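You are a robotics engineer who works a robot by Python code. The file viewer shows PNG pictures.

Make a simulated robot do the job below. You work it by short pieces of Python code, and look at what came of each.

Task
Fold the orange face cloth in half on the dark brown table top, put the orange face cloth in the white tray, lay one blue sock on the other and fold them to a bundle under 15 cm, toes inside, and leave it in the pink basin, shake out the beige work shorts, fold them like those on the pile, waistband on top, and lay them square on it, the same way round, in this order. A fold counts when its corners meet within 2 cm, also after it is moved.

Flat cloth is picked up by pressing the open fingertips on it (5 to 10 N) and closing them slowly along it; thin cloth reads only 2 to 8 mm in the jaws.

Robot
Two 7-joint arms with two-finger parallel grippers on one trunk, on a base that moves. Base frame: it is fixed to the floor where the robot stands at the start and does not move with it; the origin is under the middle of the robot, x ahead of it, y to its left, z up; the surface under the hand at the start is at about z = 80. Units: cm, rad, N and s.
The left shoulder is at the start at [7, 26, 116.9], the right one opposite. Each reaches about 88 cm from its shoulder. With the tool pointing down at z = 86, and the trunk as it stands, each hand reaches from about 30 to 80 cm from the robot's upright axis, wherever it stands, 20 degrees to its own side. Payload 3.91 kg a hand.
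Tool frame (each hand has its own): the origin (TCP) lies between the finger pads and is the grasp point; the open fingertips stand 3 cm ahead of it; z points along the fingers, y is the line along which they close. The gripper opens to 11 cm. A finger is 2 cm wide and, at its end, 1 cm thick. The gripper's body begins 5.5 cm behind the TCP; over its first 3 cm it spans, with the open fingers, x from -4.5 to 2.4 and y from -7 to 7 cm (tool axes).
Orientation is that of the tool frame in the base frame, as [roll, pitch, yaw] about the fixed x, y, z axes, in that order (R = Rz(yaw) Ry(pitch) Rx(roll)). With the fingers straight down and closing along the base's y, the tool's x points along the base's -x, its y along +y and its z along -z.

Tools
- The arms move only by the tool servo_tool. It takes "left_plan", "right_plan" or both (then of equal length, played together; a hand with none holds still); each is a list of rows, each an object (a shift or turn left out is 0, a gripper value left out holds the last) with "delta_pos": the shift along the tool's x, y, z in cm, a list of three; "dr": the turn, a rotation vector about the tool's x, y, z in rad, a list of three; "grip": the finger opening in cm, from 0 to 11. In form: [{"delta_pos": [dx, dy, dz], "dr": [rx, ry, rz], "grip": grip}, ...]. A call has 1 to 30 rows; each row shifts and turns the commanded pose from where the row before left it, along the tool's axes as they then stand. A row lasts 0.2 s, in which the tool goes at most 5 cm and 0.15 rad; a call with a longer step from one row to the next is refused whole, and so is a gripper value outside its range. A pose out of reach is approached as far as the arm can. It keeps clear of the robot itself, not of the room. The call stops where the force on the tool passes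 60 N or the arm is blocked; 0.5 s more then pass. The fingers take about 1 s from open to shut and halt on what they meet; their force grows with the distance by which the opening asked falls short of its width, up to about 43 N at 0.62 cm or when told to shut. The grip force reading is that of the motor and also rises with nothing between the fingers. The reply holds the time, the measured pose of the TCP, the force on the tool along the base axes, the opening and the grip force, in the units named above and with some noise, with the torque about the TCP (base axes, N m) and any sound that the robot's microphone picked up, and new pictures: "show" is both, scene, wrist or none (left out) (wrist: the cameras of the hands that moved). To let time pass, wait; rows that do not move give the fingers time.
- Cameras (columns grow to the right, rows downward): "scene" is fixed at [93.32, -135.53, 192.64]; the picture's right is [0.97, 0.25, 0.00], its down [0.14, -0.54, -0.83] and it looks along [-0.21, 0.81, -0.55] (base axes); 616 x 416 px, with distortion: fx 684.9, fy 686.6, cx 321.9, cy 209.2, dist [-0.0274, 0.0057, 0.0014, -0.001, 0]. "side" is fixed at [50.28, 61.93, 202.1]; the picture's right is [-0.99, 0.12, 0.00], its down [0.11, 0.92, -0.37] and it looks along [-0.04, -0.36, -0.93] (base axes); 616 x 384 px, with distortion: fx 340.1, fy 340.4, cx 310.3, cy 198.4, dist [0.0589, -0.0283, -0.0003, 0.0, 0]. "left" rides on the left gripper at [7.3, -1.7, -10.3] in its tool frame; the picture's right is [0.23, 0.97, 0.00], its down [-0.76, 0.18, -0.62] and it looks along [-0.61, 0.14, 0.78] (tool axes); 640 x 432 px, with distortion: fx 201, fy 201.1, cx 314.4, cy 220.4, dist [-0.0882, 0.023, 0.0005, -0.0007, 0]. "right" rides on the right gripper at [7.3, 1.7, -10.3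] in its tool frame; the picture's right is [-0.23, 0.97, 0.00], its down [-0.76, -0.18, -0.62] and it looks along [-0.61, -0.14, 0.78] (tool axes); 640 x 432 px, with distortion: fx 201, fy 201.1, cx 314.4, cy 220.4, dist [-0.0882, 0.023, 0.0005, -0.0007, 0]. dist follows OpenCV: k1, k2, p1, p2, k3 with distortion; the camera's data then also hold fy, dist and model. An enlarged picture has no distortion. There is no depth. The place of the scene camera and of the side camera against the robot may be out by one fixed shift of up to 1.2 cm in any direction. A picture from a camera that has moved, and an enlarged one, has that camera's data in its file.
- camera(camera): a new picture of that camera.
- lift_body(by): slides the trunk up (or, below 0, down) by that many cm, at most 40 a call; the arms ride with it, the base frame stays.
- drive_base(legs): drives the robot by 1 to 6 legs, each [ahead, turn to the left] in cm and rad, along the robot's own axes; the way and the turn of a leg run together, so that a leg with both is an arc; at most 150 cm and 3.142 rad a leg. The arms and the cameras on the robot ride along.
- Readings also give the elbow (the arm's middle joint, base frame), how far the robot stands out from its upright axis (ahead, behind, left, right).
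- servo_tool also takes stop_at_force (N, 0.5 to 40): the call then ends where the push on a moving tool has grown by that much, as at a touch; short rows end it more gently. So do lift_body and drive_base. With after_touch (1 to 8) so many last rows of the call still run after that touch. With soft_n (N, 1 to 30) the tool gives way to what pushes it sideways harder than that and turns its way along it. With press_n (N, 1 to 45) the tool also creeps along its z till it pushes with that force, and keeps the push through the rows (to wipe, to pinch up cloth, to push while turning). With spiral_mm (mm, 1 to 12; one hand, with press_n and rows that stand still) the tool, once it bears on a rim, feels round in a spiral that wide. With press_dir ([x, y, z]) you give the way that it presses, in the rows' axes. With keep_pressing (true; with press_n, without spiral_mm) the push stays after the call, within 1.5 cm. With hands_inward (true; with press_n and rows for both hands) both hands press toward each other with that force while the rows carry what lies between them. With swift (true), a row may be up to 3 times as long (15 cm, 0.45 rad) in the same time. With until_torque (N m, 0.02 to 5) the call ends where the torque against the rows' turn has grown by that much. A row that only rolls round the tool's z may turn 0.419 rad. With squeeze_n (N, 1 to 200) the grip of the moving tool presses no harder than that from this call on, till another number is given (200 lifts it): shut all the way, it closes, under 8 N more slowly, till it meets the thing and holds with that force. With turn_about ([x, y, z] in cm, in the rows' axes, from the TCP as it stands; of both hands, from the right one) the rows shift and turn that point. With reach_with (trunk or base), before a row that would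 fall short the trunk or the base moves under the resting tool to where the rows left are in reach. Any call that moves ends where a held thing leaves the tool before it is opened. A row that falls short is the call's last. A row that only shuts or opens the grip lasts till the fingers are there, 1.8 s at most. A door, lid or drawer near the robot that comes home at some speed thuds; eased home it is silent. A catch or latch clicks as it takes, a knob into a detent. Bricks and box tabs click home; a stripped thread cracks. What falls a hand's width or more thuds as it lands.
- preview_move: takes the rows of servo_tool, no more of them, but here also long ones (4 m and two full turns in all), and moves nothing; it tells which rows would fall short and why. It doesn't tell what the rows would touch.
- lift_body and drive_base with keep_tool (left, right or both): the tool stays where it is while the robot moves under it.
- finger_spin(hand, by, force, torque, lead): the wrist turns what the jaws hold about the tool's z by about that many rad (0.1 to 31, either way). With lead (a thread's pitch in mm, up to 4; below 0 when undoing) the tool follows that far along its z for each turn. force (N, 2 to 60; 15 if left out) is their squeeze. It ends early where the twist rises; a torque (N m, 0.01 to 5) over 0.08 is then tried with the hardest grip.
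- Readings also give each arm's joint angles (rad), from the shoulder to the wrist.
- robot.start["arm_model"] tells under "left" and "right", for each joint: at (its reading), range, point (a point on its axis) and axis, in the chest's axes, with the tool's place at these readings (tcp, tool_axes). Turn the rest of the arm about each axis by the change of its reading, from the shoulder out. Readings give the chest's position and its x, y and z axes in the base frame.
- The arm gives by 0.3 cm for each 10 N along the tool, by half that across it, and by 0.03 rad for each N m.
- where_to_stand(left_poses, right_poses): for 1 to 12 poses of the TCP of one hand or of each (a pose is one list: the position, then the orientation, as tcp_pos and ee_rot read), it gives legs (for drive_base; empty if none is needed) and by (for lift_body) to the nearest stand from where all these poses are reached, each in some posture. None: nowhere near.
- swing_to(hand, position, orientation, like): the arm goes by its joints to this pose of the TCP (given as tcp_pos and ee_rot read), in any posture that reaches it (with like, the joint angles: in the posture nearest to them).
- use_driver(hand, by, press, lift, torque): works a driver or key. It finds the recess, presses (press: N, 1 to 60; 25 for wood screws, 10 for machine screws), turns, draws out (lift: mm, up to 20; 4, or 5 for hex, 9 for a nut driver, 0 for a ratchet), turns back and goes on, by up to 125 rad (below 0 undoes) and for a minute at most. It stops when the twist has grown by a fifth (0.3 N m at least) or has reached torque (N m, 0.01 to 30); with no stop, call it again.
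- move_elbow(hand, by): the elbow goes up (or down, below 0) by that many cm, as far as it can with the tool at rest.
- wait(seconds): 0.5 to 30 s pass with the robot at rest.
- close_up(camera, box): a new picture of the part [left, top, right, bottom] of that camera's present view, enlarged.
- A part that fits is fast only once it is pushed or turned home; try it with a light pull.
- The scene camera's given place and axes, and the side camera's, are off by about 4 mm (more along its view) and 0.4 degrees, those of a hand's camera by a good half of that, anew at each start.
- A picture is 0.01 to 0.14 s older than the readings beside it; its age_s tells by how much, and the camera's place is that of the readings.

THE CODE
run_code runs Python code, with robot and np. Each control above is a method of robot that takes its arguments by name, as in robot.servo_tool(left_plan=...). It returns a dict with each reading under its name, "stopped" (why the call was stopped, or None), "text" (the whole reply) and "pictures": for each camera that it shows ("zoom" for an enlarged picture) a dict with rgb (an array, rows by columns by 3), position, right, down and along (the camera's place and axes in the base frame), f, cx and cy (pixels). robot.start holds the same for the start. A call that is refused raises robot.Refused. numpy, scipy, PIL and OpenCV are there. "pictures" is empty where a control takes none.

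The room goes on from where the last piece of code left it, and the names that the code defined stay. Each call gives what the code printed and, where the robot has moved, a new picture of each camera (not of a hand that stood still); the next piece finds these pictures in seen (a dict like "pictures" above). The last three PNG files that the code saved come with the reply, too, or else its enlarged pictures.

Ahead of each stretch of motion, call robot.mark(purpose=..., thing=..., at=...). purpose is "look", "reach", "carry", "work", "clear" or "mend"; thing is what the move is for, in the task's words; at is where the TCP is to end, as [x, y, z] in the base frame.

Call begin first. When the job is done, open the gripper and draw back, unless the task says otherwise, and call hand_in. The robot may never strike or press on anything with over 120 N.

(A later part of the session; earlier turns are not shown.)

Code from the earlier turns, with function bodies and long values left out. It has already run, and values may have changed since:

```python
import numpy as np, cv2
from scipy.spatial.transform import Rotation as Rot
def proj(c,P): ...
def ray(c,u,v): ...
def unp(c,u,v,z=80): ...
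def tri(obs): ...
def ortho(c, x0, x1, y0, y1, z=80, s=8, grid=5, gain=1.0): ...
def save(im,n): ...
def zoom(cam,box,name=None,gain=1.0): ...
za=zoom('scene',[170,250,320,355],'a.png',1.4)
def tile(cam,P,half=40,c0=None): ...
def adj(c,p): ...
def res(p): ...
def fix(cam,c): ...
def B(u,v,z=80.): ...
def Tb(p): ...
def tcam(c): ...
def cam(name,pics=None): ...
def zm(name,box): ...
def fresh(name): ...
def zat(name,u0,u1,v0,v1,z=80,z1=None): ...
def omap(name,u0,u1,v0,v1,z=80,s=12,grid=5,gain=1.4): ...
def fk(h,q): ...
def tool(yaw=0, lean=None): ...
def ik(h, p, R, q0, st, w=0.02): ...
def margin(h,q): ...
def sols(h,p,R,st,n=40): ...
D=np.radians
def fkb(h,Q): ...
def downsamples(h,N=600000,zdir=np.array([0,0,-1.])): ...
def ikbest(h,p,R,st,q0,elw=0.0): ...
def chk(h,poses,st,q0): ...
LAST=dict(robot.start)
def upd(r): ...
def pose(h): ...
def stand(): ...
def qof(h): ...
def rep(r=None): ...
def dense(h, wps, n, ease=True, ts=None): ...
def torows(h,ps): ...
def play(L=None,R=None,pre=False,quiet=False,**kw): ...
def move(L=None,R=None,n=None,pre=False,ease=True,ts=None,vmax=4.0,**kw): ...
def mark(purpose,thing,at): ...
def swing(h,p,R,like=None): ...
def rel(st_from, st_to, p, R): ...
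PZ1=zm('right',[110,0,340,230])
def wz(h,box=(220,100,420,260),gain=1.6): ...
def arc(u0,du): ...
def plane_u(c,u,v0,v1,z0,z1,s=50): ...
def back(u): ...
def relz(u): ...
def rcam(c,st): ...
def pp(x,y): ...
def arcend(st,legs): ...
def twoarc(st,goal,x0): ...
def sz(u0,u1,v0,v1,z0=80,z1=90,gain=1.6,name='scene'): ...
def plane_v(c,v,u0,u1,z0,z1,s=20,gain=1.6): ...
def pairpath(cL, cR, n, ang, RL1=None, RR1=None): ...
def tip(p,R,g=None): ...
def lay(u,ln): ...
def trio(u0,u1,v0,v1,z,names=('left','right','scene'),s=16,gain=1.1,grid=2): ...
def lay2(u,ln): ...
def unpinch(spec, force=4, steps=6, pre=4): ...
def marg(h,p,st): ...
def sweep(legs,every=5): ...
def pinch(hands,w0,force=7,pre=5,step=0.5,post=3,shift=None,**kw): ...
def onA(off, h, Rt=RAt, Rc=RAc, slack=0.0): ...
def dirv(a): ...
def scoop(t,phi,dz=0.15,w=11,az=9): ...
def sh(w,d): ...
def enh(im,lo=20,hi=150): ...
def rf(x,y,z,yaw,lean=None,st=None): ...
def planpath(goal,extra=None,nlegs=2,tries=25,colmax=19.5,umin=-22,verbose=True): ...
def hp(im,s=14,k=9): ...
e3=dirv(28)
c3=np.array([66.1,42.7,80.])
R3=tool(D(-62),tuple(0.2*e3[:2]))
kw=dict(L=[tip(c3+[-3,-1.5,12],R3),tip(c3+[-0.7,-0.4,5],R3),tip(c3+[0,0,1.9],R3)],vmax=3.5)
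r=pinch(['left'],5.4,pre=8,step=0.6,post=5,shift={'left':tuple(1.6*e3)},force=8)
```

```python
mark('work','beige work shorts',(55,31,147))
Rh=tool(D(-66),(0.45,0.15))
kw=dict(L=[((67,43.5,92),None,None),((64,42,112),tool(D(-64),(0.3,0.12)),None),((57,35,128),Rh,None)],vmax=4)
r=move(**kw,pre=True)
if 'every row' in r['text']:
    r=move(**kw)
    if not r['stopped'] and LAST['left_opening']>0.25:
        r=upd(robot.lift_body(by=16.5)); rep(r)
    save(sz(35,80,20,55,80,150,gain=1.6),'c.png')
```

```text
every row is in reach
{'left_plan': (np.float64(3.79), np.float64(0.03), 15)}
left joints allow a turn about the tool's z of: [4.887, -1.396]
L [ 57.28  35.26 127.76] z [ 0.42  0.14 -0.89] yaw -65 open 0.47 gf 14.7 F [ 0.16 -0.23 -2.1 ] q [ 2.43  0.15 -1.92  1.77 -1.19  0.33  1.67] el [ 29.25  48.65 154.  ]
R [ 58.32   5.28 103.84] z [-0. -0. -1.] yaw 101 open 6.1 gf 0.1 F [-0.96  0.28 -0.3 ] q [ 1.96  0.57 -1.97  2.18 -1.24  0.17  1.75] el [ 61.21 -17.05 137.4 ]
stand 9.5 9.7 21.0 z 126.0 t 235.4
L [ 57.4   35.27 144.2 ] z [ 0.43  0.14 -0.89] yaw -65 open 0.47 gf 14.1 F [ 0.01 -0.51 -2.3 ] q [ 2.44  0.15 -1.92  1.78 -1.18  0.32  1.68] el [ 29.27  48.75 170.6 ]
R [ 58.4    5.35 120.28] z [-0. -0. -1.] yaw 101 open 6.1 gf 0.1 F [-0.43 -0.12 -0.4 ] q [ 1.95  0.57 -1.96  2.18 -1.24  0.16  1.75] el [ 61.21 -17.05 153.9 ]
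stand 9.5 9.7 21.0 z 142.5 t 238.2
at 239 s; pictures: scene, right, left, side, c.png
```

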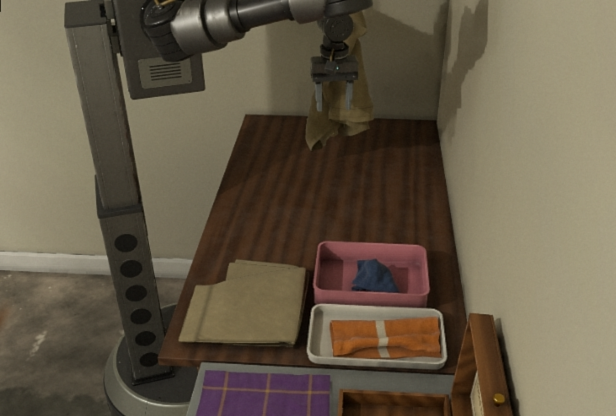

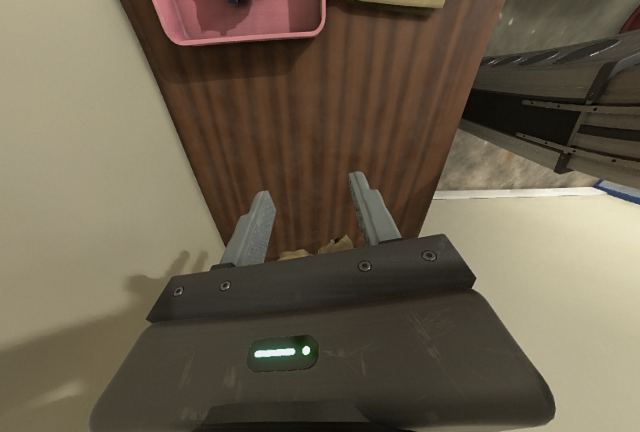

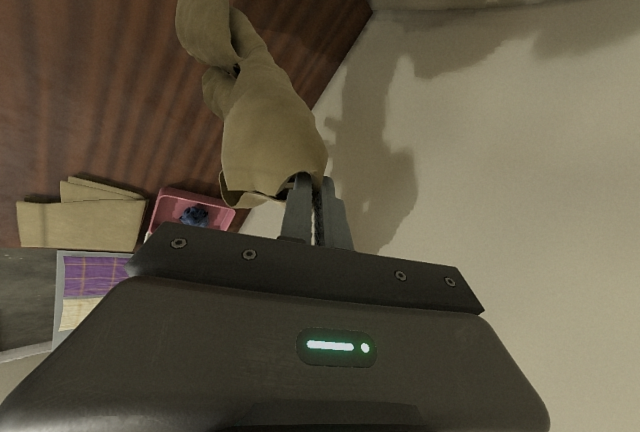

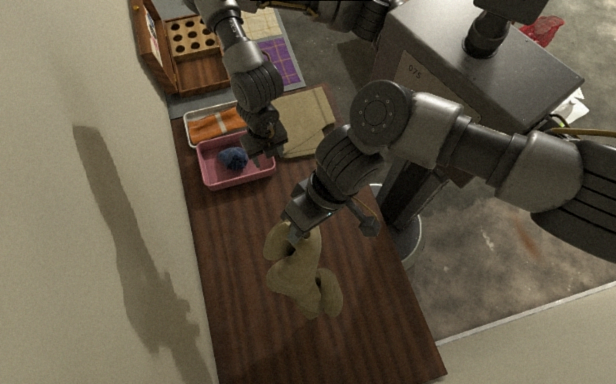

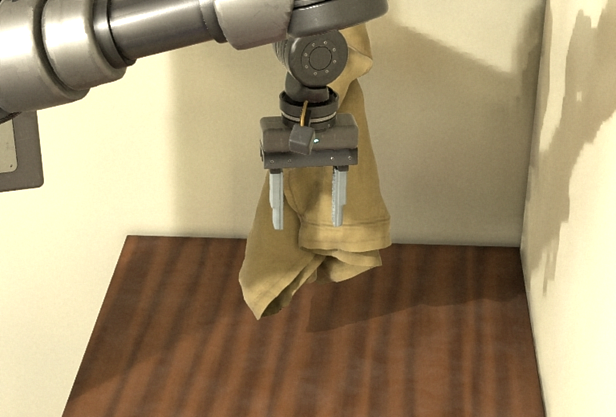

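```python
W_sc=zm('scene',(295,85,385,155)); save(enh(W_sc['rgb'],10,140),'a.png')
W_sd=zm('side',(250,210,360,330)); save(enh(W_sd['rgb'],10,140),'b.png')
W_l=zm('left',(150,0,350,215)); W_r=zm('right',(260,215,380,275)); save(np.hstack([enh(W_l['rgb'],10,150),enh(W_r['rgb'],10,150)]),'c.png')
```

```text
at 244 s; pictures: a.png, b.png, c.png
```

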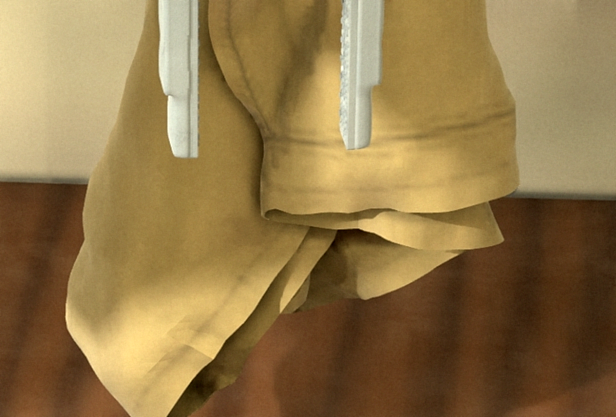

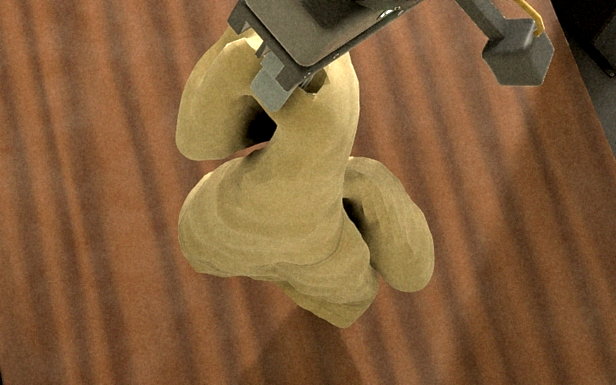

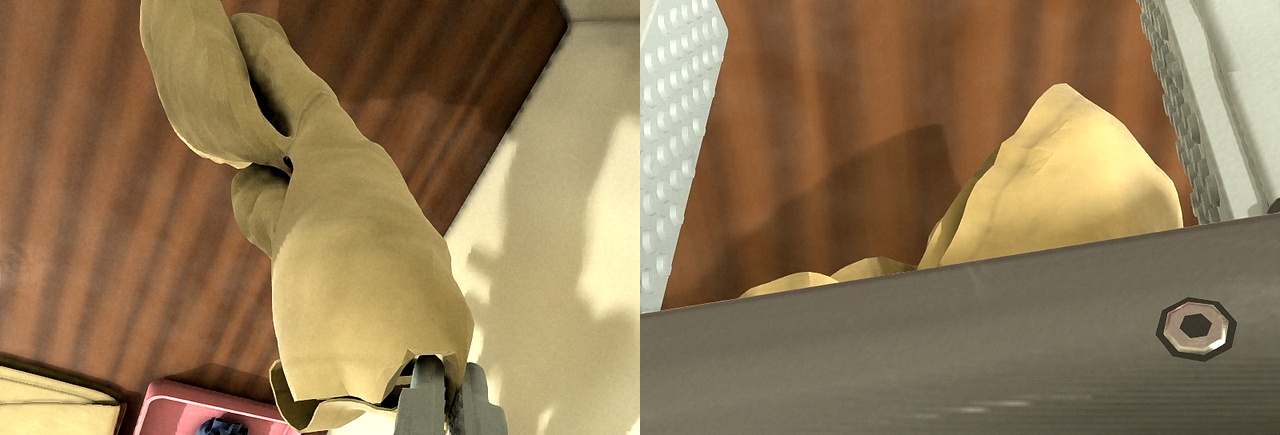

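```python
def epi(dst,src,pix,vs,lab=1):
    im=enh(dst['rgb'],10,150).copy()
    for k,(x,y) in enumerate(pix):
        d=ray(src,x,y); col=[(255,0,0),(0,255,255),(255,0,255),(0,255,0),(255,255,255)][k%5]
        for v in vs:
            p=src['position']+d*(v-src['position'][1])/d[1]; q=proj(dst,p)
            if np.all(np.abs(q)<3000):
                cv2.circle(im,tuple(int(a) for a in q),2,col,-1)
                if v%4==0: cv2.putText(im,str(v),(int(q[0])+3,int(q[1])),0,.35,col,1)
    return im
pix=[(263,215),(520,190),(503,240),(362,298),(66,320)]
for x,y in pix:
    d=ray(W_sc,x,y); print([np.round(W_sc['position']+d*(v-W_sc['position'][1])/d[1],1).tolist() for v in (24,32,40)])
save(epi(W_sd,W_sc,pix,range(20,50,2)),'a.png'); save(epi(W_l,W_sc,pix,range(20,50,2)),'b.png'); save(epi(W_r,W_sc,pix,range(20,50,2)),'c.png')
```

```text
[[57.4, 24.0, 104.2], [57.0, 32.0, 100.2], [56.5, 40.0, 96.1]]
[[69.5, 24.0, 105.9], [69.6, 32.0, 102.0], [69.7, 40.0, 98.0]]
[[68.8, 24.0, 103.3], [68.9, 32.0, 99.2], [68.9, 40.0, 95.1]]
[[62.2, 24.0, 100.0], [61.9, 32.0, 95.7], [61.7, 40.0, 91.4]]
[[47.9, 24.0, 98.3], [47.0, 32.0, 93.9], [46.1, 40.0, 89.6]]
at 244 s; pictures: a.png, b.png, c.png
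```

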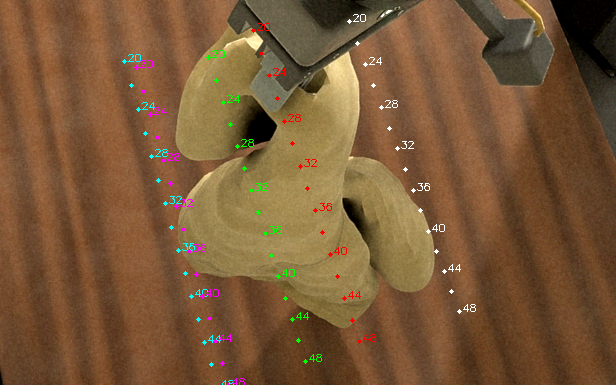

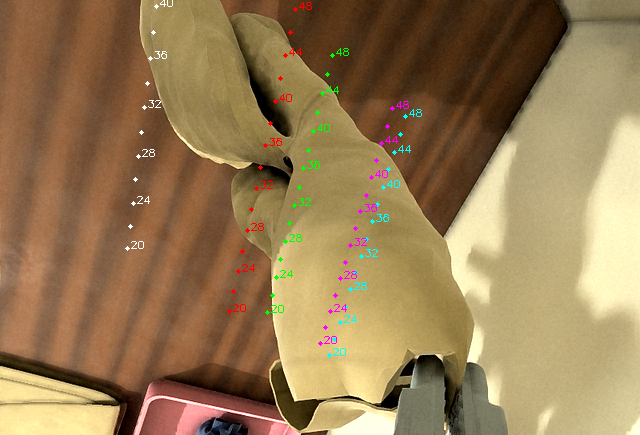

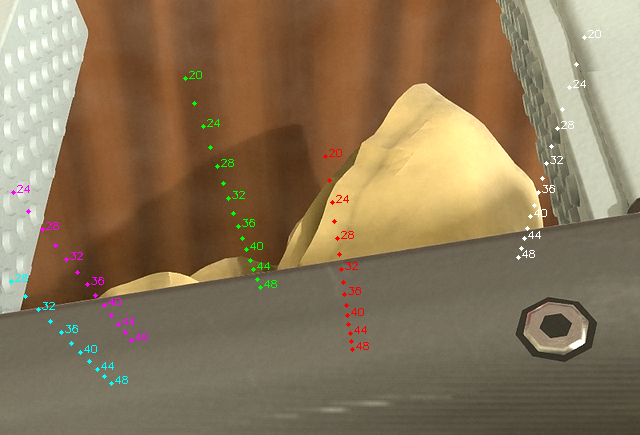

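```python
def aim(az,el,camup=True,roll=0):
    # fingers point to azimuth az, elevation el (deg); jaws close level; camera above (or below)
    z=np.array([np.cos(D(el))*np.cos(D(az)),np.cos(D(el))*np.sin(D(az)),np.sin(D(el))])
    x=np.array([-np.sin(D(el))*np.cos(D(az)),-np.sin(D(el))*np.sin(D(az)),np.cos(D(el))])*(1 if camup else -1)
    R=np.stack([x,np.cross(z,x),z],1); return R@Rot.from_euler('z',D(roll)).as_matrix()
st=stand()
for zc in (142,132,122):
  for az in (25,45,65):
    o=[]
    for el in (0,20,35,50):
        q,e_,elb=ikbest('right',(60,26,106),aim(az,el),(*st[:3],zc),[1.2,0.3,-1.8,1.6,-0.8,1.2,0.0]); o.append((el,round(float(e_),1),round(float(margin('right',q).min()),2),int(elb[2])))
    print(zc,az,o,q)
for zc in (142,132,122):
    for ln in (0.45,0.9,1.3):
        q,e_,elb=ikbest('left',(60,29,150),tool(D(-66),(ln,0.1)),(*st[:3],zc),qof('left')); print(zc,ln,round(e_,1),margin('left',q).min().round(2),q,elb)
```

```text
142 25 [(0, 0.0, 0.05, 128), (20, 5.2, 0.02, 111), (35, 1.5, 0.02, 108), (50, 0.0, 0.17, 109)] [ 0.38 -0.23 -0.1   0.5  -1.05  1.5   1.89]
142 45 [(0, 0.0, 0.33, 111), (20, 0.0, 0.15, 105), (35, 0.0, 0.19, 105), (50, 0.0, 0.25, 107)] [ 0.29 -0.16 -0.15  0.75 -0.88  1.28  2.39]
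142 65 [(0, 0.0, 0.63, 115), (20, 0.0, 0.15, 105), (35, 0.0, 0.27, 105), (50, 0.0, 0.36, 108)] [ 0.43 -0.04 -0.38  0.62 -0.99  1.38  2.55]
132 25 [(0, 0.0, 0.02, 126), (20, 10.5, 0.02, 105), (35, 6.9, 0.02, 100), (50, 2.7, 0.02, 99)] [ 0.36 -0.38  0.35  0.74 -1.45  1.02  1.68]
132 45 [(0, 0.0, 0.1, 128), (20, 0.0, 0.07, 95), (35, 0.0, 0.13, 95), (50, 0.0, 0.16, 95)] [ 0.09 -0.24 -0.1   1.38 -0.57  0.85  2.77]
132 65 [(0, 0.0, 0.53, 110), (20, 1.3, 0.02, 96), (35, 0.0, 0.06, 96), (50, 0.0, 0.18, 96)] [ 0.2  -0.22  0.09  1.25 -1.06  0.76  2.79]
122 25 [(0, 0.0, 0.04, 121), (20, 15.2, 0.02, 100), (35, 11.8, 0.02, 93), (50, 7.6, 0.02, 91)] [ 0.48 -0.38  0.28  0.8  -1.45  1.09  1.67]
122 45 [(0, 0.0, 0.23, 126), (20, 0.0, 0.02, 86), (35, 0.0, 0.03, 85), (50, 0.0, 0.09, 86)] [ 0.07 -0.29 -0.14  1.71 -0.44  0.54  2.91]
122 65 [(0, 0.0, 0.32, 105), (20, 5.2, 0.02, 87), (35, 3.0, 0.02, 87), (50, 0.5, 0.02, 87)] [ 0.19 -0.38  0.23  1.59 -1.06  0.46  2.98]
142 0.45 0.0 0.38 [ 2.57 -0.02 -2.03  1.52 -1.05  0.57  1.65] [ 28.01  40.77 173.15]
142 0.9 0.0 0.41 [ 2.55  0.11 -1.91  1.9  -1.03 -0.06  1.92] [ 26.73  45.41 173.01]
142 1.3 0.0 0.37 [ 2.56  0.05 -2.    2.14 -1.07 -0.61  2.21] [ 27.47  43.56 173.  ]
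132 0.45 0.0 0.26 [ 2.7  -0.13 -2.15  1.17 -1.13  0.89  1.4 ] [ 25.53  35.58 164.98]
132 0.9 0.0 0.32 [ 2.65  0.12 -1.84  1.66 -1.1   0.17  1.72] [ 23.57  44.51 165.07]
132 1.3 0.0 0.35 [ 2.62  0.17 -1.83  1.96 -1.09 -0.38  1.94] [ 23.77  46.7  164.35]
122 0.45 0.9 0.02 [ 2.8  -0.3  -2.55  0.81 -0.92  1.35  1.34] [ 24.72  29.46 154.7 ]
122 0.9 0.0 0.22 [ 2.75  0.04 -1.87  1.28 -1.17  0.41  1.46] [ 21.71  40.49 156.66]
122 1.3 0.0 0.3 [ 2.67  0.19 -1.71  1.68 -1.13 -0.18  1.69] [ 21.74  46.62 155.37]
at 244 s; pictures: none, as the robot has not moved
```

```python
print(stand()); print(pose('left')); print(pose('right'))
a=robot.camera(camera='scene'); b=robot.camera(camera='side'); c=robot.camera(camera='right')
from PIL import Image
Image.fromarray(a['pictures']['scene']['rgb']).resize((1232,832),Image.LANCZOS).save('a.png')
Image.fromarray(b['pictures']['side']['rgb']).resize((1232,768),Image.LANCZOS).save('b.png')
Image.fromarray(c['pictures']['right']['rgb']).resize((1280,864),Image.LANCZOS).save('c.png')
```

```text
(np.float64(9.49429360748449), np.float64(9.68884868778944), np.float64(0.3659950992886011), 142.53)
(array([ 57.4 ,  35.27, 144.2 ]), array([[-0.4 ,  0.81,  0.43],
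       [ 0.92,  0.37,  0.14],
       [-0.05,  0.45, -0.89]]))
(array([ 58.4 ,   5.35, 120.28]), array([[ 0.19, -0.98, -0.  ],
       [-0.98, -0.19, -0.  ],
       [ 0.  ,  0.  , -1.  ]]))
at 246 s; pictures: a.png, b.png, c.png
```

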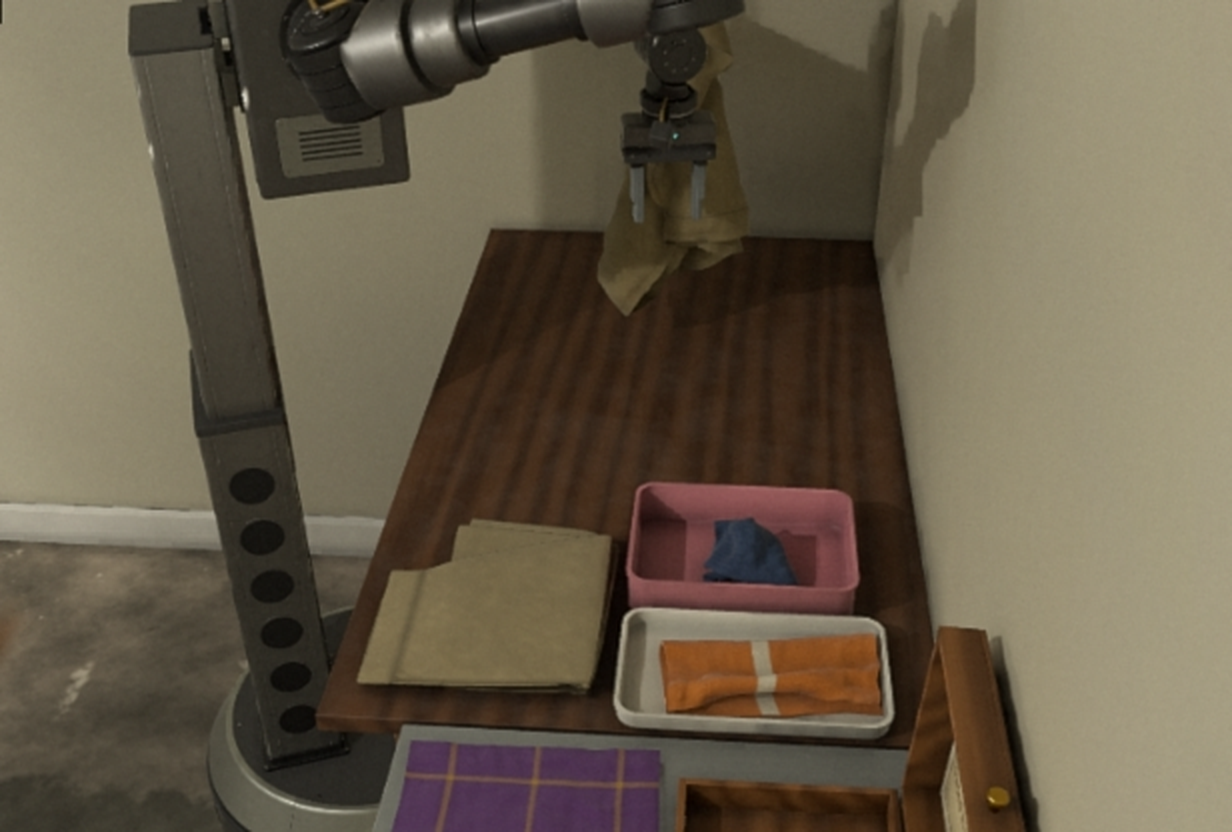

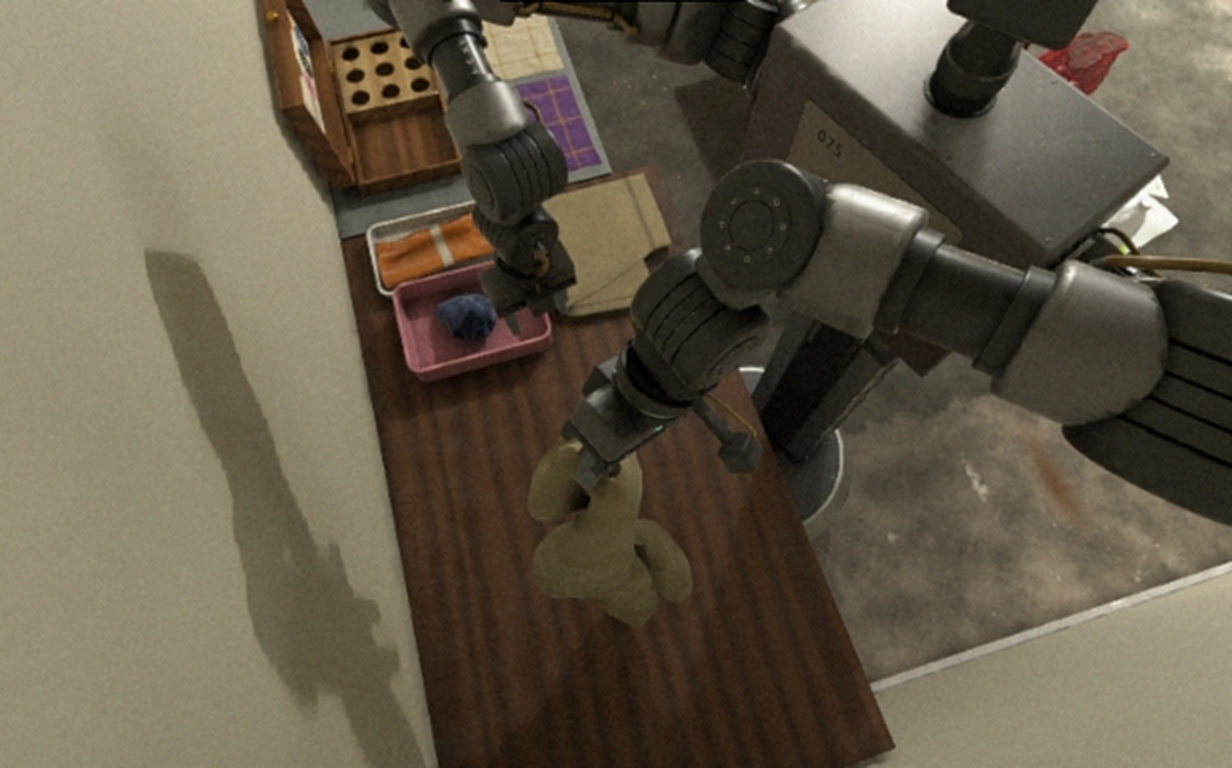

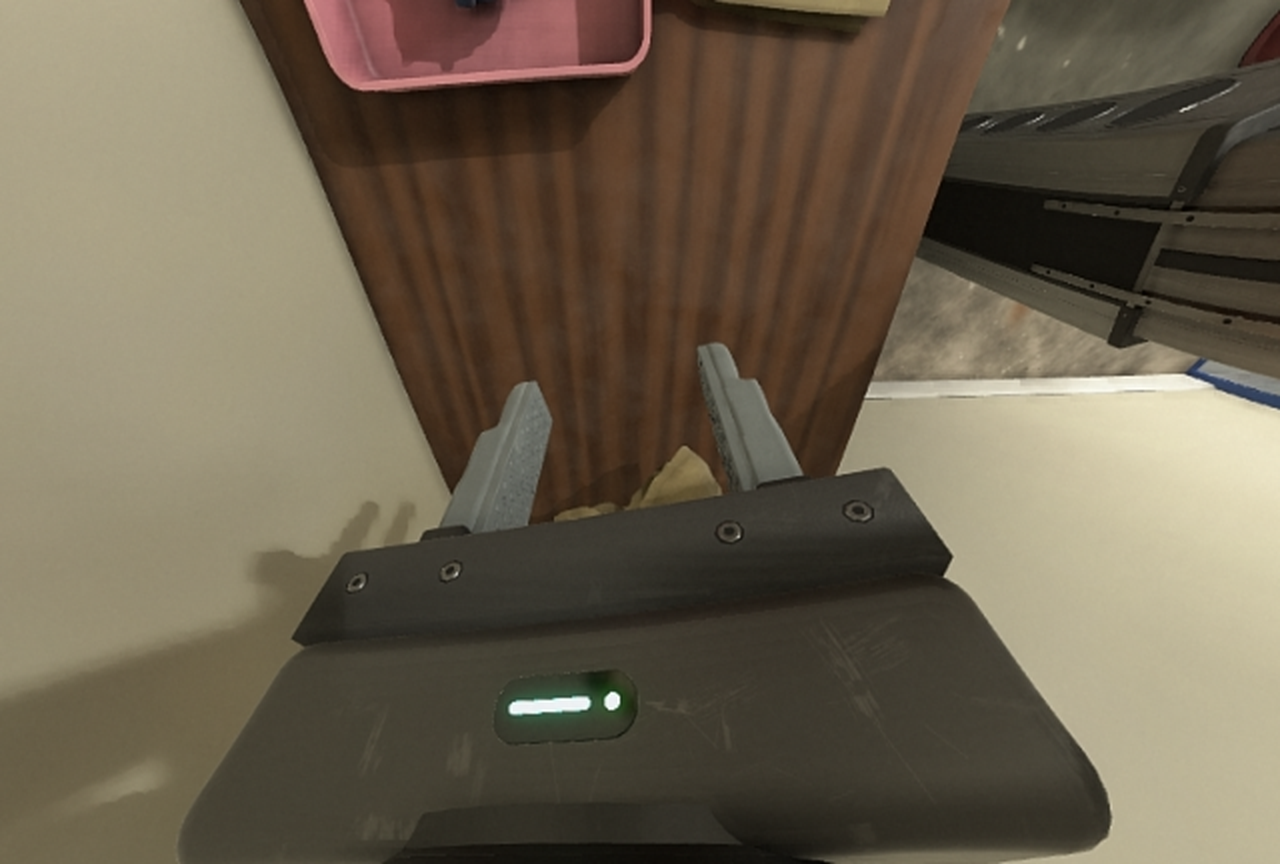

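```python
z=robot.close_up(camera='scene',box=[285,65,390,165])['pictures']['zoom']
im=z['rgb']; print(im.shape)
from PIL import Image
def big(im,k=2,lo=10,hi=130):
    a=np.clip((im.astype(float)-lo)*255/(hi-lo),0,255).astype(np.uint8)
    return Image.fromarray(a).resize((int(a.shape[1]*k),int(a.shape[0]*k)),Image.LANCZOS)
big(im,2).save('a.png')
z2=robot.close_up(camera='side',box=[250,205,365,325])['pictures']['zoom']
big(z2['rgb'],2).save('b.png')
l=robot.camera(camera='left')['pictures']['left']
big(l['rgb'],2,0,200).save('c.png')
print({k:(v if k!='rgb' else None) for k,v in z.items()})
```

```text
(417, 616, 3)
{'position': array([  93.32, -135.53,  192.64]), 'right': array([0.97, 0.25, 0.  ]), 'down': array([ 0.14, -0.54, -0.83]), 'along': array([-0.21,  0.81, -0.55]), 'f': 2852.8, 'cx': 242.5, 'cy': 600.6, 'age_s': 0.028, 'rgb': None}
at 246 s; pictures: a.png, b.png, c.png
```

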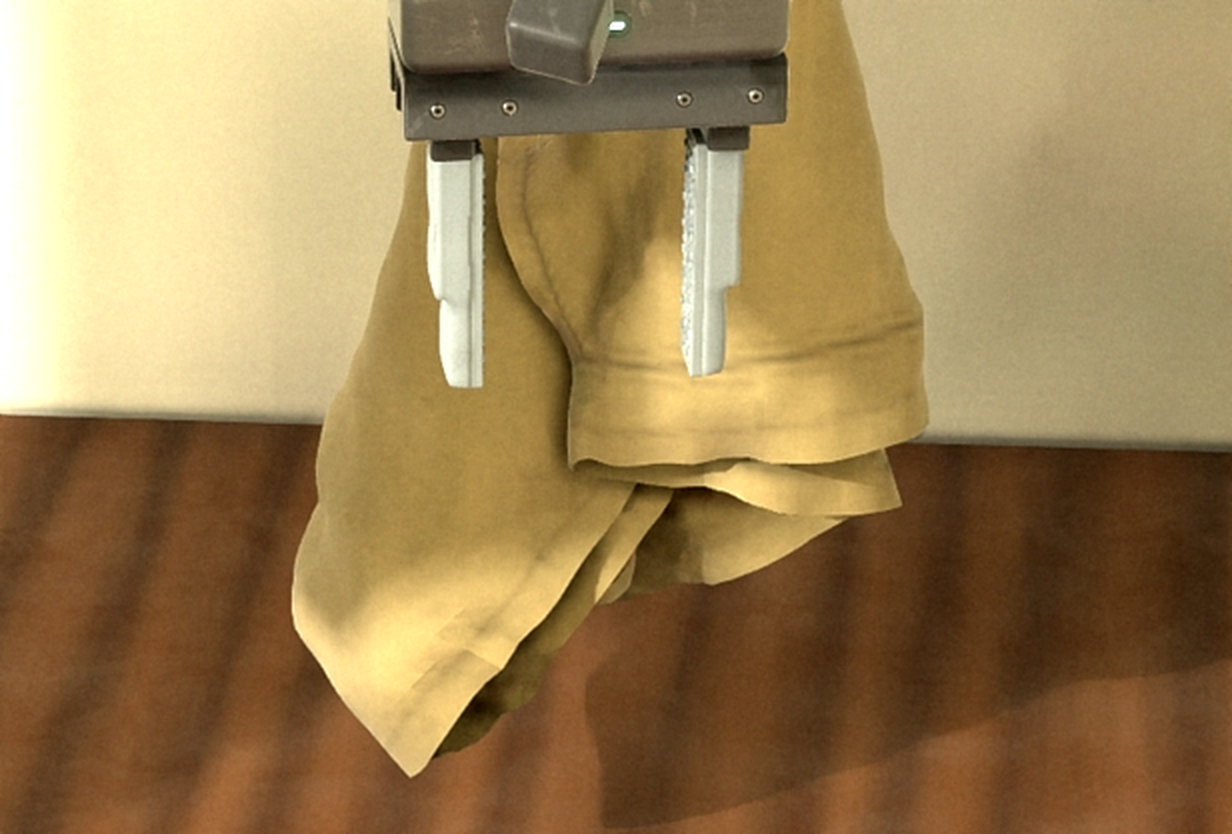

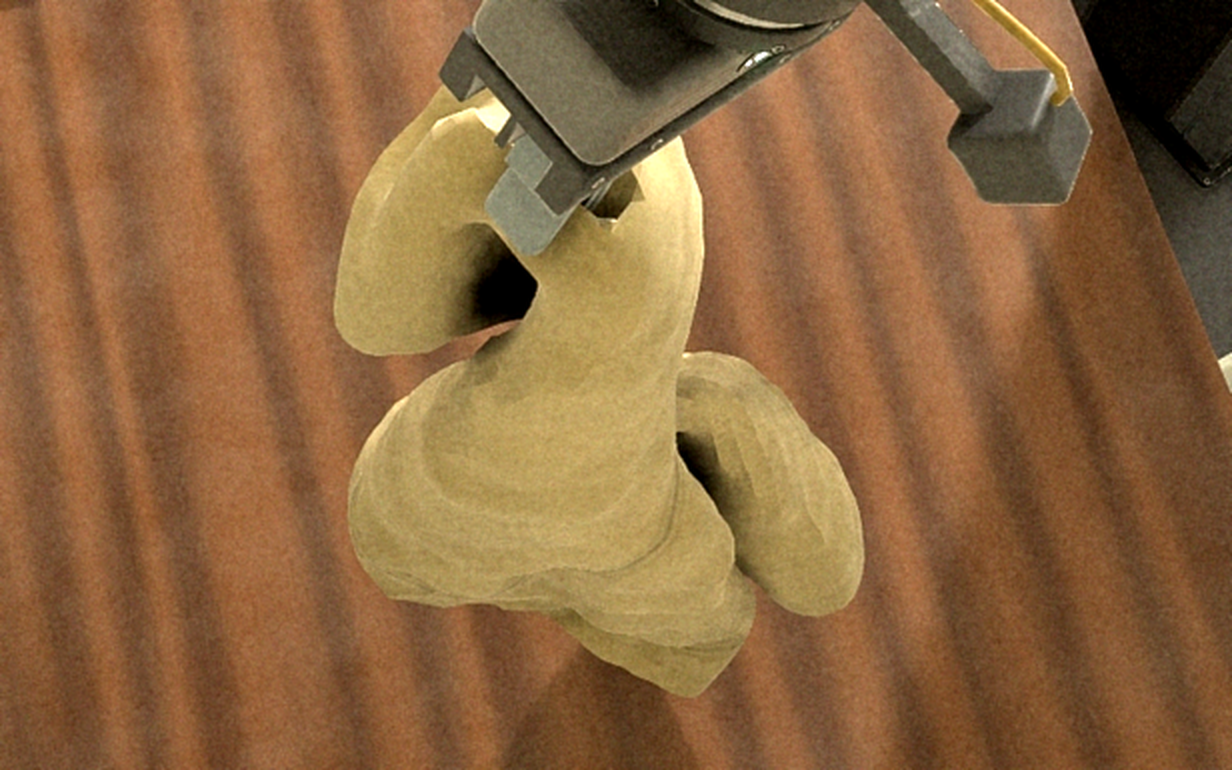

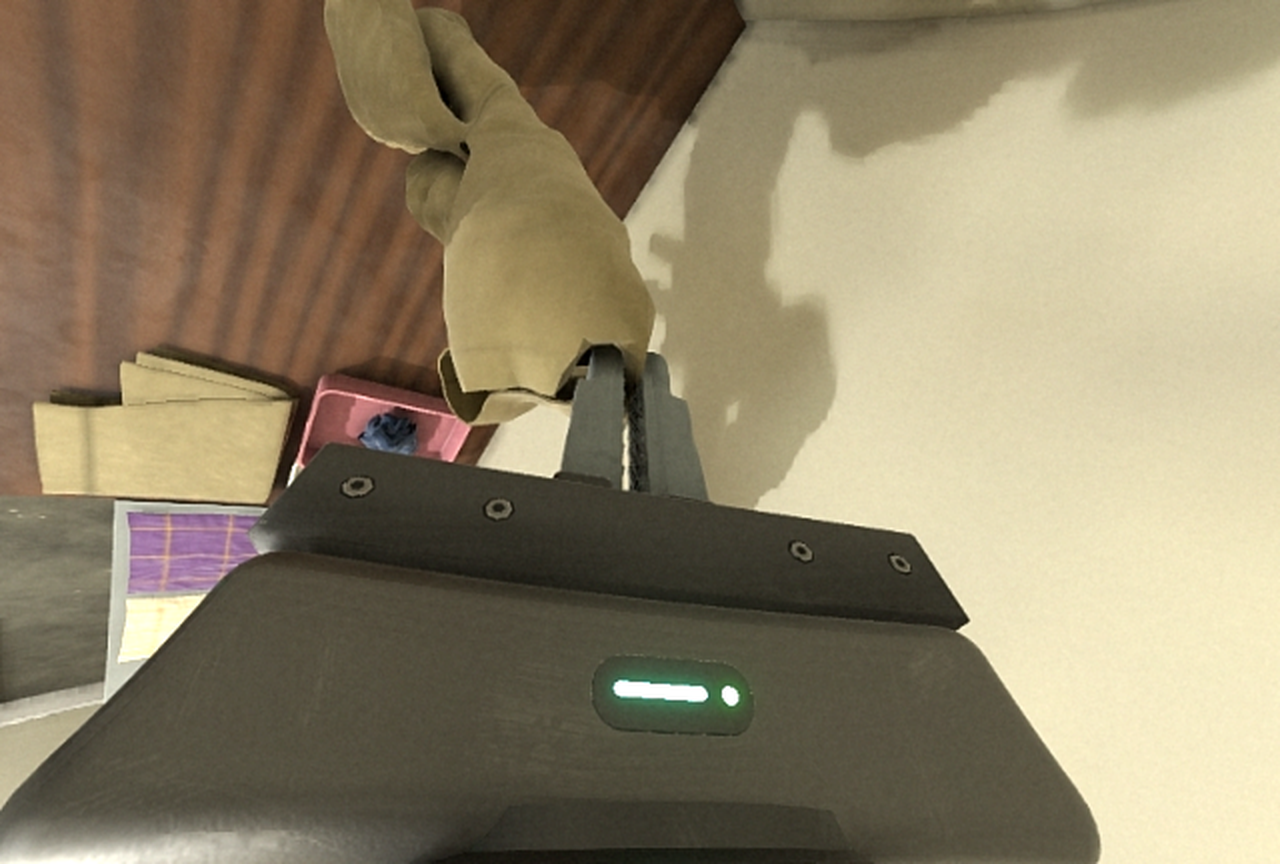

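```python
st=stand()
am=robot.start['arm_model']['right']
print(type(am), am.keys() if isinstance(am,dict) else len(am))
try:
    print([j['range'] for j in am['joints']])
except Exception as e: print(am)
q0=qof('right'); print(q0)
for p in [(57,33,102),(58,28,104),(60,26,106)]:
  for az in (35,45,55):
    for el in (0,12):
        print(p,az,el, end=' ')
        r=ikbest('right',np.array(p,float),aim(az,el),st,q0)
        print(r)
```

```text
<class 'dict'> dict_keys(['at', 'range', 'point', 'axis', 'slides', 'tcp', 'tool_axes'])
{'at': [2.57262, -0.20403, -2.30174, 1.67115, -0.46775, 0.88174, -2.69426], 'range': [[-1.15192, 2.96706], [-0.40143, 2.56563], [-2.56563, 2.56563], [0.03491, 2.51327], [-1.46608, 1.46608], [-2.00713, 2.00713], [-3.00197, 3.00197]], 'point': [[6.98, -18.81, 0.0], [6.98, -26.04, 0.0], [12.97, -23.74, 9.37], [28.43, -16.12, 29.72], [40.1, 1.09, 18.96], [45.49, 3.69, 14.03], [45.49, 3.69, 8.53]], 'axis': [[0.0, -1.0, -0.0002], [0.8425, 0.0001, -0.5386], [0.5275, 0.2024, 0.8251], [-0.7001, 0.6537, 0.2872], [0.573, 0.2744, 0.7722], [-0.4328, 0.9015, 0.0008], [0.0001, 0.0009, -1.0]], 'slides': [False, False, False, False, False, False, False], 'tcp': [45.5, 3.71, -4.97], 'tool_axes': [[-1.0, -0.0002, -0.0001], [-0.0002, 1.0, 0.0009], [0.0001, 0.0009, -1.0]]}
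[ 1.95  0.57 -1.96  2.18 -1.24  0.16  1.75]
(57, 33, 102) 35 0 (array([ 1.15, -0.32, -2.46,  1.32, -1.17, -1.8 ,  0.39]), np.float64(0.005014304032425802), array([ 49.71,  11.84, 126.01]))
(57, 33, 102) 35 12 (array([ 1.04, -0.36, -2.52,  1.09, -1.19, -1.97,  0.49]), np.float64(0.006910403914890347), array([ 46.91,  12.07, 122.76]))
(57, 33, 102) 45 0 (array([ 1.16, -0.35, -2.55,  1.32, -1.45, -1.85,  0.73]), np.float64(1.0040021674164812), array([ 49.12,  12.46, 126.06]))
(57, 33, 102) 45 12 (array([ 1.06, -0.36, -2.55,  1.12, -1.45, -1.99,  0.77]), np.float64(1.4650336359066505), array([ 47.23,  12.11, 123.17]))
(57, 33, 102) 55 0 (array([ 1.18, -0.31, -2.55,  1.42, -1.45, -1.93,  0.73]), np.float64(3.377160564825171), array([ 50.4 ,  11.61, 126.71]))
(57, 33, 102) 55 12 (array([ 1.13, -0.33, -2.55,  1.27, -1.45, -1.99,  0.77]), np.float64(3.9679641069603866), array([ 49.02,  11.91, 125.12]))
(58, 28, 104) 35 0 (array([ 1.22, -0.15, -2.41,  1.57, -1.03, -1.93,  0.23]), np.float64(0.003331415470474508), array([ 54.38,   7.15, 127.48]))
(58, 28, 104) 35 12 (array([ 1.21, -0.22, -2.55,  1.46, -0.84, -1.99,  0.18]), np.float64(1.6474662964081672), array([ 52.81,   9.04, 127.09]))
(58, 28, 104) 45 0 (array([ 1.24, -0.2 , -2.53,  1.55, -1.31, -1.95,  0.59]), np.float64(0.007100842885612225), array([ 53.71,   8.61, 128.17]))
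(58, 28, 104) 45 12 (array([ 1.21, -0.22, -2.55,  1.46, -1.16, -1.99,  0.49]), np.float64(2.62639579137898), array([ 52.8 ,   9.23, 127.32]))
(58, 28, 104) 55 0 (array([ 1.25, -0.2 , -2.55,  1.59, -1.45, -1.99,  0.73]), np.float64(1.99989886569896), array([ 53.92,   8.64, 128.61]))
(58, 28, 104) 55 12 (array([ 1.23, -0.23, -2.55,  1.49, -1.38, -1.99,  0.71]), np.float64(4.421181465807141), array([ 52.98,   9.44, 127.96]))
(60, 26, 106) 35 0 (array([ 1.28, -0.08, -2.41,  1.67, -1.03, -1.94,  0.23]), np.float64(0.0036213928609612604), array([ 56.45,   5.34, 129.56]))
(60, 26, 106) 35 12 (array([ 1.28, -0.16, -2.55,  1.56, -0.81, -1.99,  0.17]), np.float64(1.9203743049928375), array([ 55.11,   7.52, 129.53]))
(60, 26, 106) 45 0 (array([ 1.3 , -0.13, -2.53,  1.65, -1.3 , -1.97,  0.6 ]), np.float64(0.007288537171506024), array([ 55.81,   6.9 , 130.24]))
(60, 26, 106) 45 12 (array([ 1.29, -0.16, -2.55,  1.57, -1.13, -1.99,  0.48]), np.float64(2.8738030055125536), array([ 55.07,   7.73, 129.75]))
(60, 26, 106) 55 0 (array([ 1.32, -0.14, -2.55,  1.67, -1.45, -1.99,  0.74]), np.float64(2.0836694916709297), array([ 55.85,   7.18, 130.8 ]))
(60, 26, 106) 55 12 (array([ 1.3 , -0.17, -2.55,  1.59, -1.36, -1.99,  0.7 ]), np.float64(4.628045703060193), array([ 55.12,   7.99, 130.29]))
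at 246 s; pictures: none, as the robot has not moved
```

```python
st=stand()
def allsol(h,p,R,st,n=40):
    out=sols(h,np.array(p,float),R,st,n)
    return out
for p in [(57,33,102),(57,30,106)]:
  for az in (35,45):
    for el in (0,20):
        o=allsol('right',p,aim(az,el),st,24)
        print(p,az,el,len(o))
        for s in o[:4]: print('    ',s)
```

```text
(57, 33, 102) 35 0 18
     (np.float64(0.22233773640772503), array([ 0.49,  0.03, -1.66,  1.29,  1.24, -0.39, -2.69]), array([ 41.04,  -3.88, 108.96]))
     (np.float64(0.22024626356004084), array([ 0.39,  0.02, -1.47,  1.33,  1.12, -0.28, -2.78]), array([ 38.34,  -4.77, 107.62]))
     (np.float64(0.1503883437205118), array([ 0.55,  0.02, -1.78,  1.27,  1.32, -0.48, -2.63]), array([ 42.58,  -3.08, 109.93]))
     (np.float64(0.09706536950743727), array([-0.06, -0.26, -0.54,  1.46,  0.29,  0.1 ,  2.9 ]), array([ 21.78,  -1.31, 106.3 ]))
(57, 33, 102) 35 20 15
     (np.float64(0.1765999349093459), array([ 0.37, -0.14, -1.46,  0.83,  1.29,  0.2 , -2.48]), array([ 35.11,   0.46, 108.06]))
     (np.float64(0.10582593184947997), array([ 0.01, -0.3 , -0.42,  1.16,  0.11,  0.66,  2.89]), array([ 23.9 ,   0.42, 106.72]))
     (np.float64(0.08949373760494844), array([ 0.  , -0.31, -0.37,  1.16,  0.04,  0.66,  2.85]), array([ 23.52,   0.77, 106.86]))
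     (np.float64(0.04630229823405929), array([ 0.44, -0.15, -1.69,  0.73,  1.42, -0.  , -2.35]), array([ 36.6 ,   1.61, 108.97]))
(57, 33, 102) 45 0 16
     (np.float64(0.3964308127498959), array([ 0.53,  0.14, -1.67,  1.39,  1.07, -0.33, -2.6 ]), array([ 43.74,  -7.3 , 109.67]))
     (np.float64(0.37930146320699576), array([ 0.51,  0.14, -1.63,  1.4 ,  1.04, -0.31, -2.62]), array([ 43.2 ,  -7.54, 109.34]))
     (np.float64(0.34571697688557546), array([ 0.47,  0.14, -1.56,  1.41,  1.  , -0.28, -2.66]), array([ 42.27,  -7.89, 108.81]))
     (np.float64(0.33584961962543036), array([ 0.58,  0.13, -1.76,  1.38,  1.13, -0.38, -2.55]), array([ 45.  ,  -6.64, 110.51]))
(57, 33, 102) 45 20 17
     (np.float64(0.38475659330561846), array([ 0.35, -0.02, -1.38,  1.01,  1.07,  0.31, -2.53]), array([ 36.78,  -3.8 , 107.29]))
     (np.float64(0.3655461155917876), array([ 0.37, -0.02, -1.42,  1.  ,  1.1 ,  0.29, -2.51]), array([ 37.16,  -3.63, 107.46]))
     (np.float64(0.3610401697869885), array([ 0.3 , -0.02, -1.23,  1.07,  0.93,  0.39, -2.64]), array([ 35.19,  -4.38, 106.69]))
     (np.float64(0.18435616762510554), array([ 0.21, -0.04, -1.01,  1.13,  0.7 ,  0.49, -2.82]), array([ 32.53,  -4.8 , 105.97]))
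(57, 30, 106) 35 0 16
     (np.float64(0.11334593223784828), array([ 1.29, -0.19, -2.44,  1.64, -0.77, -1.89,  0.  ]), array([ 54.59,   8.68, 130.18]))
     (np.float64(0.048305987447626375), array([ 0.36,  0.12, -1.4 ,  1.59,  1.11, -0.32, -2.95]), array([ 38.63,  -8.43, 107.15]))
     (np.float64(0.04803648030470109), array([-0.06, -0.14, -0.67,  1.67,  0.42, -0.07,  2.95]), array([ 23.13,  -5.4 , 105.22]))
     (np.float64(0.025842128968213807), array([ 0.32,  0.11, -1.35,  1.6 ,  1.07, -0.3 , -2.98]), array([ 37.63,  -8.57, 106.78]))
(57, 30, 106) 35 20 11
     (np.float64(0.2646833878006507), array([ 0.34,  0.03, -1.4 ,  1.26,  1.2 ,  0.15, -2.74]), array([ 36.84,  -5.78, 106.9 ]))
     (np.float64(0.08262316933566938), array([ 0.18, -0.01, -1.08,  1.34,  0.9 ,  0.32, -2.92]), array([ 31.9 ,  -6.44, 105.56]))
     (np.float64(0.06565496824407102), array([-0.06, -0.21, -0.49,  1.43,  0.17,  0.49,  2.94]), array([ 22.5 ,  -3.24, 105.72]))
     (np.float64(0.04930534486772853), array([ 0.15, -0.02, -1.03,  1.35,  0.84,  0.35, -2.95]), array([ 31.05,  -6.41, 105.43]))
(57, 30, 106) 45 0 16
     (np.float64(0.29064138591319466), array([ 0.58,  0.24, -1.7 ,  1.63,  1.14, -0.42, -2.71]), array([ 46.18, -10.44, 110.84]))
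     (np.float64(0.17547900593628518), array([ 0.7 ,  0.21, -1.92,  1.6 ,  1.29, -0.52, -2.63]), array([ 49.05,  -8.47, 113.1 ]))
     (np.float64(0.1518580410396111), array([ 0.37,  0.22, -1.37,  1.66,  0.88, -0.29, -2.85]), array([ 40.56, -12.15, 107.74]))
     (np.float64(0.1387292485079228), array([ 0.35,  0.22, -1.34,  1.67,  0.86, -0.28, -2.86]), array([ 40.01, -12.21, 107.51]))
(57, 30, 106) 45 20 18
     (np.float64(0.3413667807898966), array([ 0.37,  0.14, -1.43,  1.34,  1.07,  0.17, -2.66]), array([ 39.4 ,  -8.97, 107.4 ]))
     (np.float64(0.31257910529998734), array([ 0.42,  0.14, -1.53,  1.31,  1.15,  0.12, -2.61]), array([ 40.75,  -8.47, 108.02]))
     (np.float64(0.30456530840546625), array([ 0.34,  0.13, -1.36,  1.35,  1.01,  0.21, -2.7 ]), array([ 38.39,  -9.25, 106.99]))
     (np.float64(0.3006615157650814), array([ 0.43,  0.14, -1.55,  1.31,  1.17,  0.11, -2.6 ]), array([ 40.94,  -8.39, 108.12]))
at 246 s; pictures: none, as the robot has not moved
```

```python
def adir(az,el): return aim(az,el)[:,2]
def prevlong(h,wps):
    # long rows straight to preview
    p,R=pose(h); rows=[]
    for (p1,R1) in wps:
        p1=np.array(p1,float)
        rows.append({'delta_pos':list(map(float,R.T@(p1-p))),'dr':list(map(float,Rot.from_matrix(R.T@R1).as_rotvec()))})
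        p,R=p1,R1
    r=robot.preview_move(**{h+'_plan':rows})
    return r
C=np.array([57,33,102.])
for az,el,cu in [(35,0,True),(40,10,True),(45,20,True),(35,0,False),(45,20,False)]:
    Rg=aim(az,el,cu); a=adir(az,el)
    p0,R0=pose('right')
    Rm=Rot.from_matrix(R0)*Rot.from_rotvec(0.5*Rot.from_matrix(R0.T@Rg).as_rotvec())
    wps=[((p0+C-12*a)/2+np.array([0,-2,0]),Rm.as_matrix()),(C-12*a,Rg),(C,Rg)]
    r=prevlong('right',wps)
    print(az,el,cu,np.degrees(np.linalg.norm(Rot.from_matrix(R0.T@Rg).as_rotvec())).round(),r['text'][:600]); print()
print(r.keys())
```

```text
35 0 True 135.0 right hand would fall short: row 1, 2, 3 (row 1: joint 2, 5 at its end (1 is at the shoulder); short by 2.0 cm and 0.157 rad; another posture of the arm reaches the last pose; with reach_with the robot looks for a place from which the rows are in reach)

40 10 True 142.0 right hand would fall short: row 1, 2, 3 (row 1: joint 2, 5 at its end (1 is at the shoulder); short by 3.1 cm and 0.279 rad; another posture of the arm reaches the last pose; with reach_with the robot looks for a place from which the rows are in reach)

45 20 True 149.0 right hand would fall short: row 1, 2, 3 (row 1: joint 2, 5 at its end (1 is at the shoulder); short by 4.1 cm and 0.367 rad; another posture of the arm reaches the last pose; with reach_with the robot looks for a place from which the rows are in reach)

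35 0 False 108.0 right hand would fall short: row 2 (row 2: the arm can't take that pose from this posture; short by 14.8 cm and 0.838 rad; another posture of the arm reaches the last pose; with reach_with the robot looks for a place from which the rows are in reach)

45 20 False 119.0 every row is in reach

dict_keys(['stopped', 'text', 'every row is in reach', 'pictures'])
at 246 s; pictures: scene, side
```

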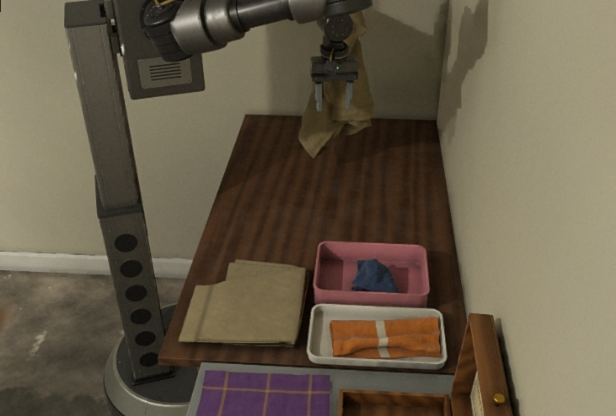

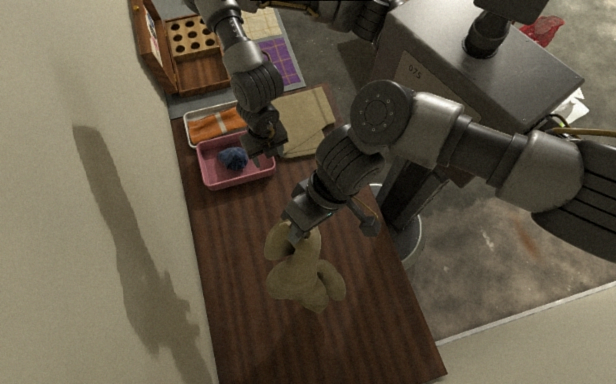

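```python
def slerp(R0,R1,f): return (Rot.from_matrix(R0)*Rot.from_rotvec(f*Rot.from_matrix(R0.T@R1).as_rotvec())).as_matrix()
def rollz(R,deg): return R@Rot.from_euler('z',deg,degrees=True).as_matrix()
def longrows(h,wps):
    p,R=pose(h); rows=[]
    for (p1,R1) in wps:
        p1=np.array(p1,float)
        rows.append({'delta_pos':list(map(float,R.T@(p1-p))),'dr':list(map(float,Rot.from_matrix(R.T@R1).as_rotvec()))})
        p,R=p1,R1
    return rows
C=np.array([58,30,107.])
p0,R0=pose('right')
for az,el in [(45,20),(45,30),(50,35),(55,35),(50,45)]:
    Rg=aim(az,el,False); a=adir(az,0)
    wps=[((p0+C-10*a)/2+np.array([0,-2,0]),slerp(R0,Rg,0.5)),(C-10*a,Rg),(C,Rg)]
    wps+=[((56,24,120),rollz(aim(az,el-15,False),-50)),((55,20,132),rollz(aim(az+5,el-30,False),-100)),((55,16,148),rollz(aim(az+10,-15,False),-160))]
    r=robot.preview_move(right_plan=longrows('right',wps))
    print(az,el,r['text'][:400]); 
    o=allsol('right',C,Rg,stand(),16)
    for s in o[:2]: print('    ',s)
```

```text
45 20 right hand would fall short: row 5, 6 (row 5: joint 4 at its end (1 is at the shoulder); short by 4.2 cm and 0.297 rad; the last pose is in reach with the trunk moved by -10.0 cm; with reach_with the robot looks for a place from which the rows are in reach)
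     (np.float64(0.35613855436120867), array([ 0.03, -0.05, -0.63,  1.48,  0.21,  0.39, -0.01]), array([ 27.46,  -7.52, 104.9 ]))
     (np.float64(0.3348345329998689), array([ 0.01, -0.07, -0.58,  1.48,  0.15,  0.4 , -0.04]), array([ 26.75,  -7.06, 104.92]))
45 30 right hand would fall short: row 5, 6 (row 5: joint 4 at its end (1 is at the shoulder); short by 2.4 cm and 0.157 rad; the last pose is in reach with the trunk moved by -10.0 cm; with reach_with the robot looks for a place from which the rows are in reach)
     (np.float64(0.4466205097404027), array([ 0.28,  0.05, -1.16,  1.2 ,  0.92,  0.52,  0.46]), array([ 35.88,  -6.88, 106.43]))
     (np.float64(0.4053020878416556), array([ 0.17,  0.  , -0.9 ,  1.27,  0.6 ,  0.62,  0.26]), array([ 32.34,  -7.  , 105.56]))
50 35 right hand would fall short: row 5, 6 (row 5: joint 4 at its end (1 is at the shoulder); short by 1.1 cm and 0.07 rad; the last pose is in reach with the trunk moved by -5.0 cm; with reach_with the robot looks for a place from which the rows are in reach)
     (np.float64(0.39954192926509935), array([ 0.19, -0.  , -0.86,  1.19,  0.52,  0.78,  0.31]), array([ 33.17,  -6.54, 105.8 ]))
     (np.float64(0.3617577889006163), array([ 0.14, -0.04, -0.69,  1.22,  0.26,  0.81,  0.14]), array([ 31.26,  -6.14, 105.5 ]))
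55 35 right hand would fall short: row 5, 6 (row 5: joint 4 at its end (1 is at the shoulder); short by 0.4 cm and 0.035 rad; the last pose is in reach with the trunk moved by -5.0 cm; with reach_with the robot looks for a place from which the rows are in reach)
     (np.float64(0.3990545980854261), array([ 0.39,  0.07, -1.33,  1.05,  1.07,  0.61,  0.76]), array([ 39.27,  -6.21, 107.71]))
     (np.float64(0.37666801189160154), array([ 0.14, -0.02, -0.62,  1.23,  0.08,  0.82,  0.1 ]), array([ 31.69,  -6.75, 105.48]))
50 45 right hand would fall short: row 6 (row 6: joint 4 at its end (1 is at the shoulder); short by 15.0 cm and 1.047 rad; the last pose is in reach with the trunk moved by -5.0 cm; with reach_with the robot looks for a place from which the rows are in reach)
     (np.float64(0.2889824716141266), array([ 0.22, -0.11, -0.69,  0.99,  0.38,  1.1 ,  0.25]), array([ 32.79,  -2.62, 106.53]))
     (np.float64(0.28648273874938734), array([ 0.21, -0.11, -0.65,  1.  ,  0.3 ,  1.11,  0.19]), array([ 32.56,  -2.71, 106.46]))
at 246 s; pictures: scene, side
```

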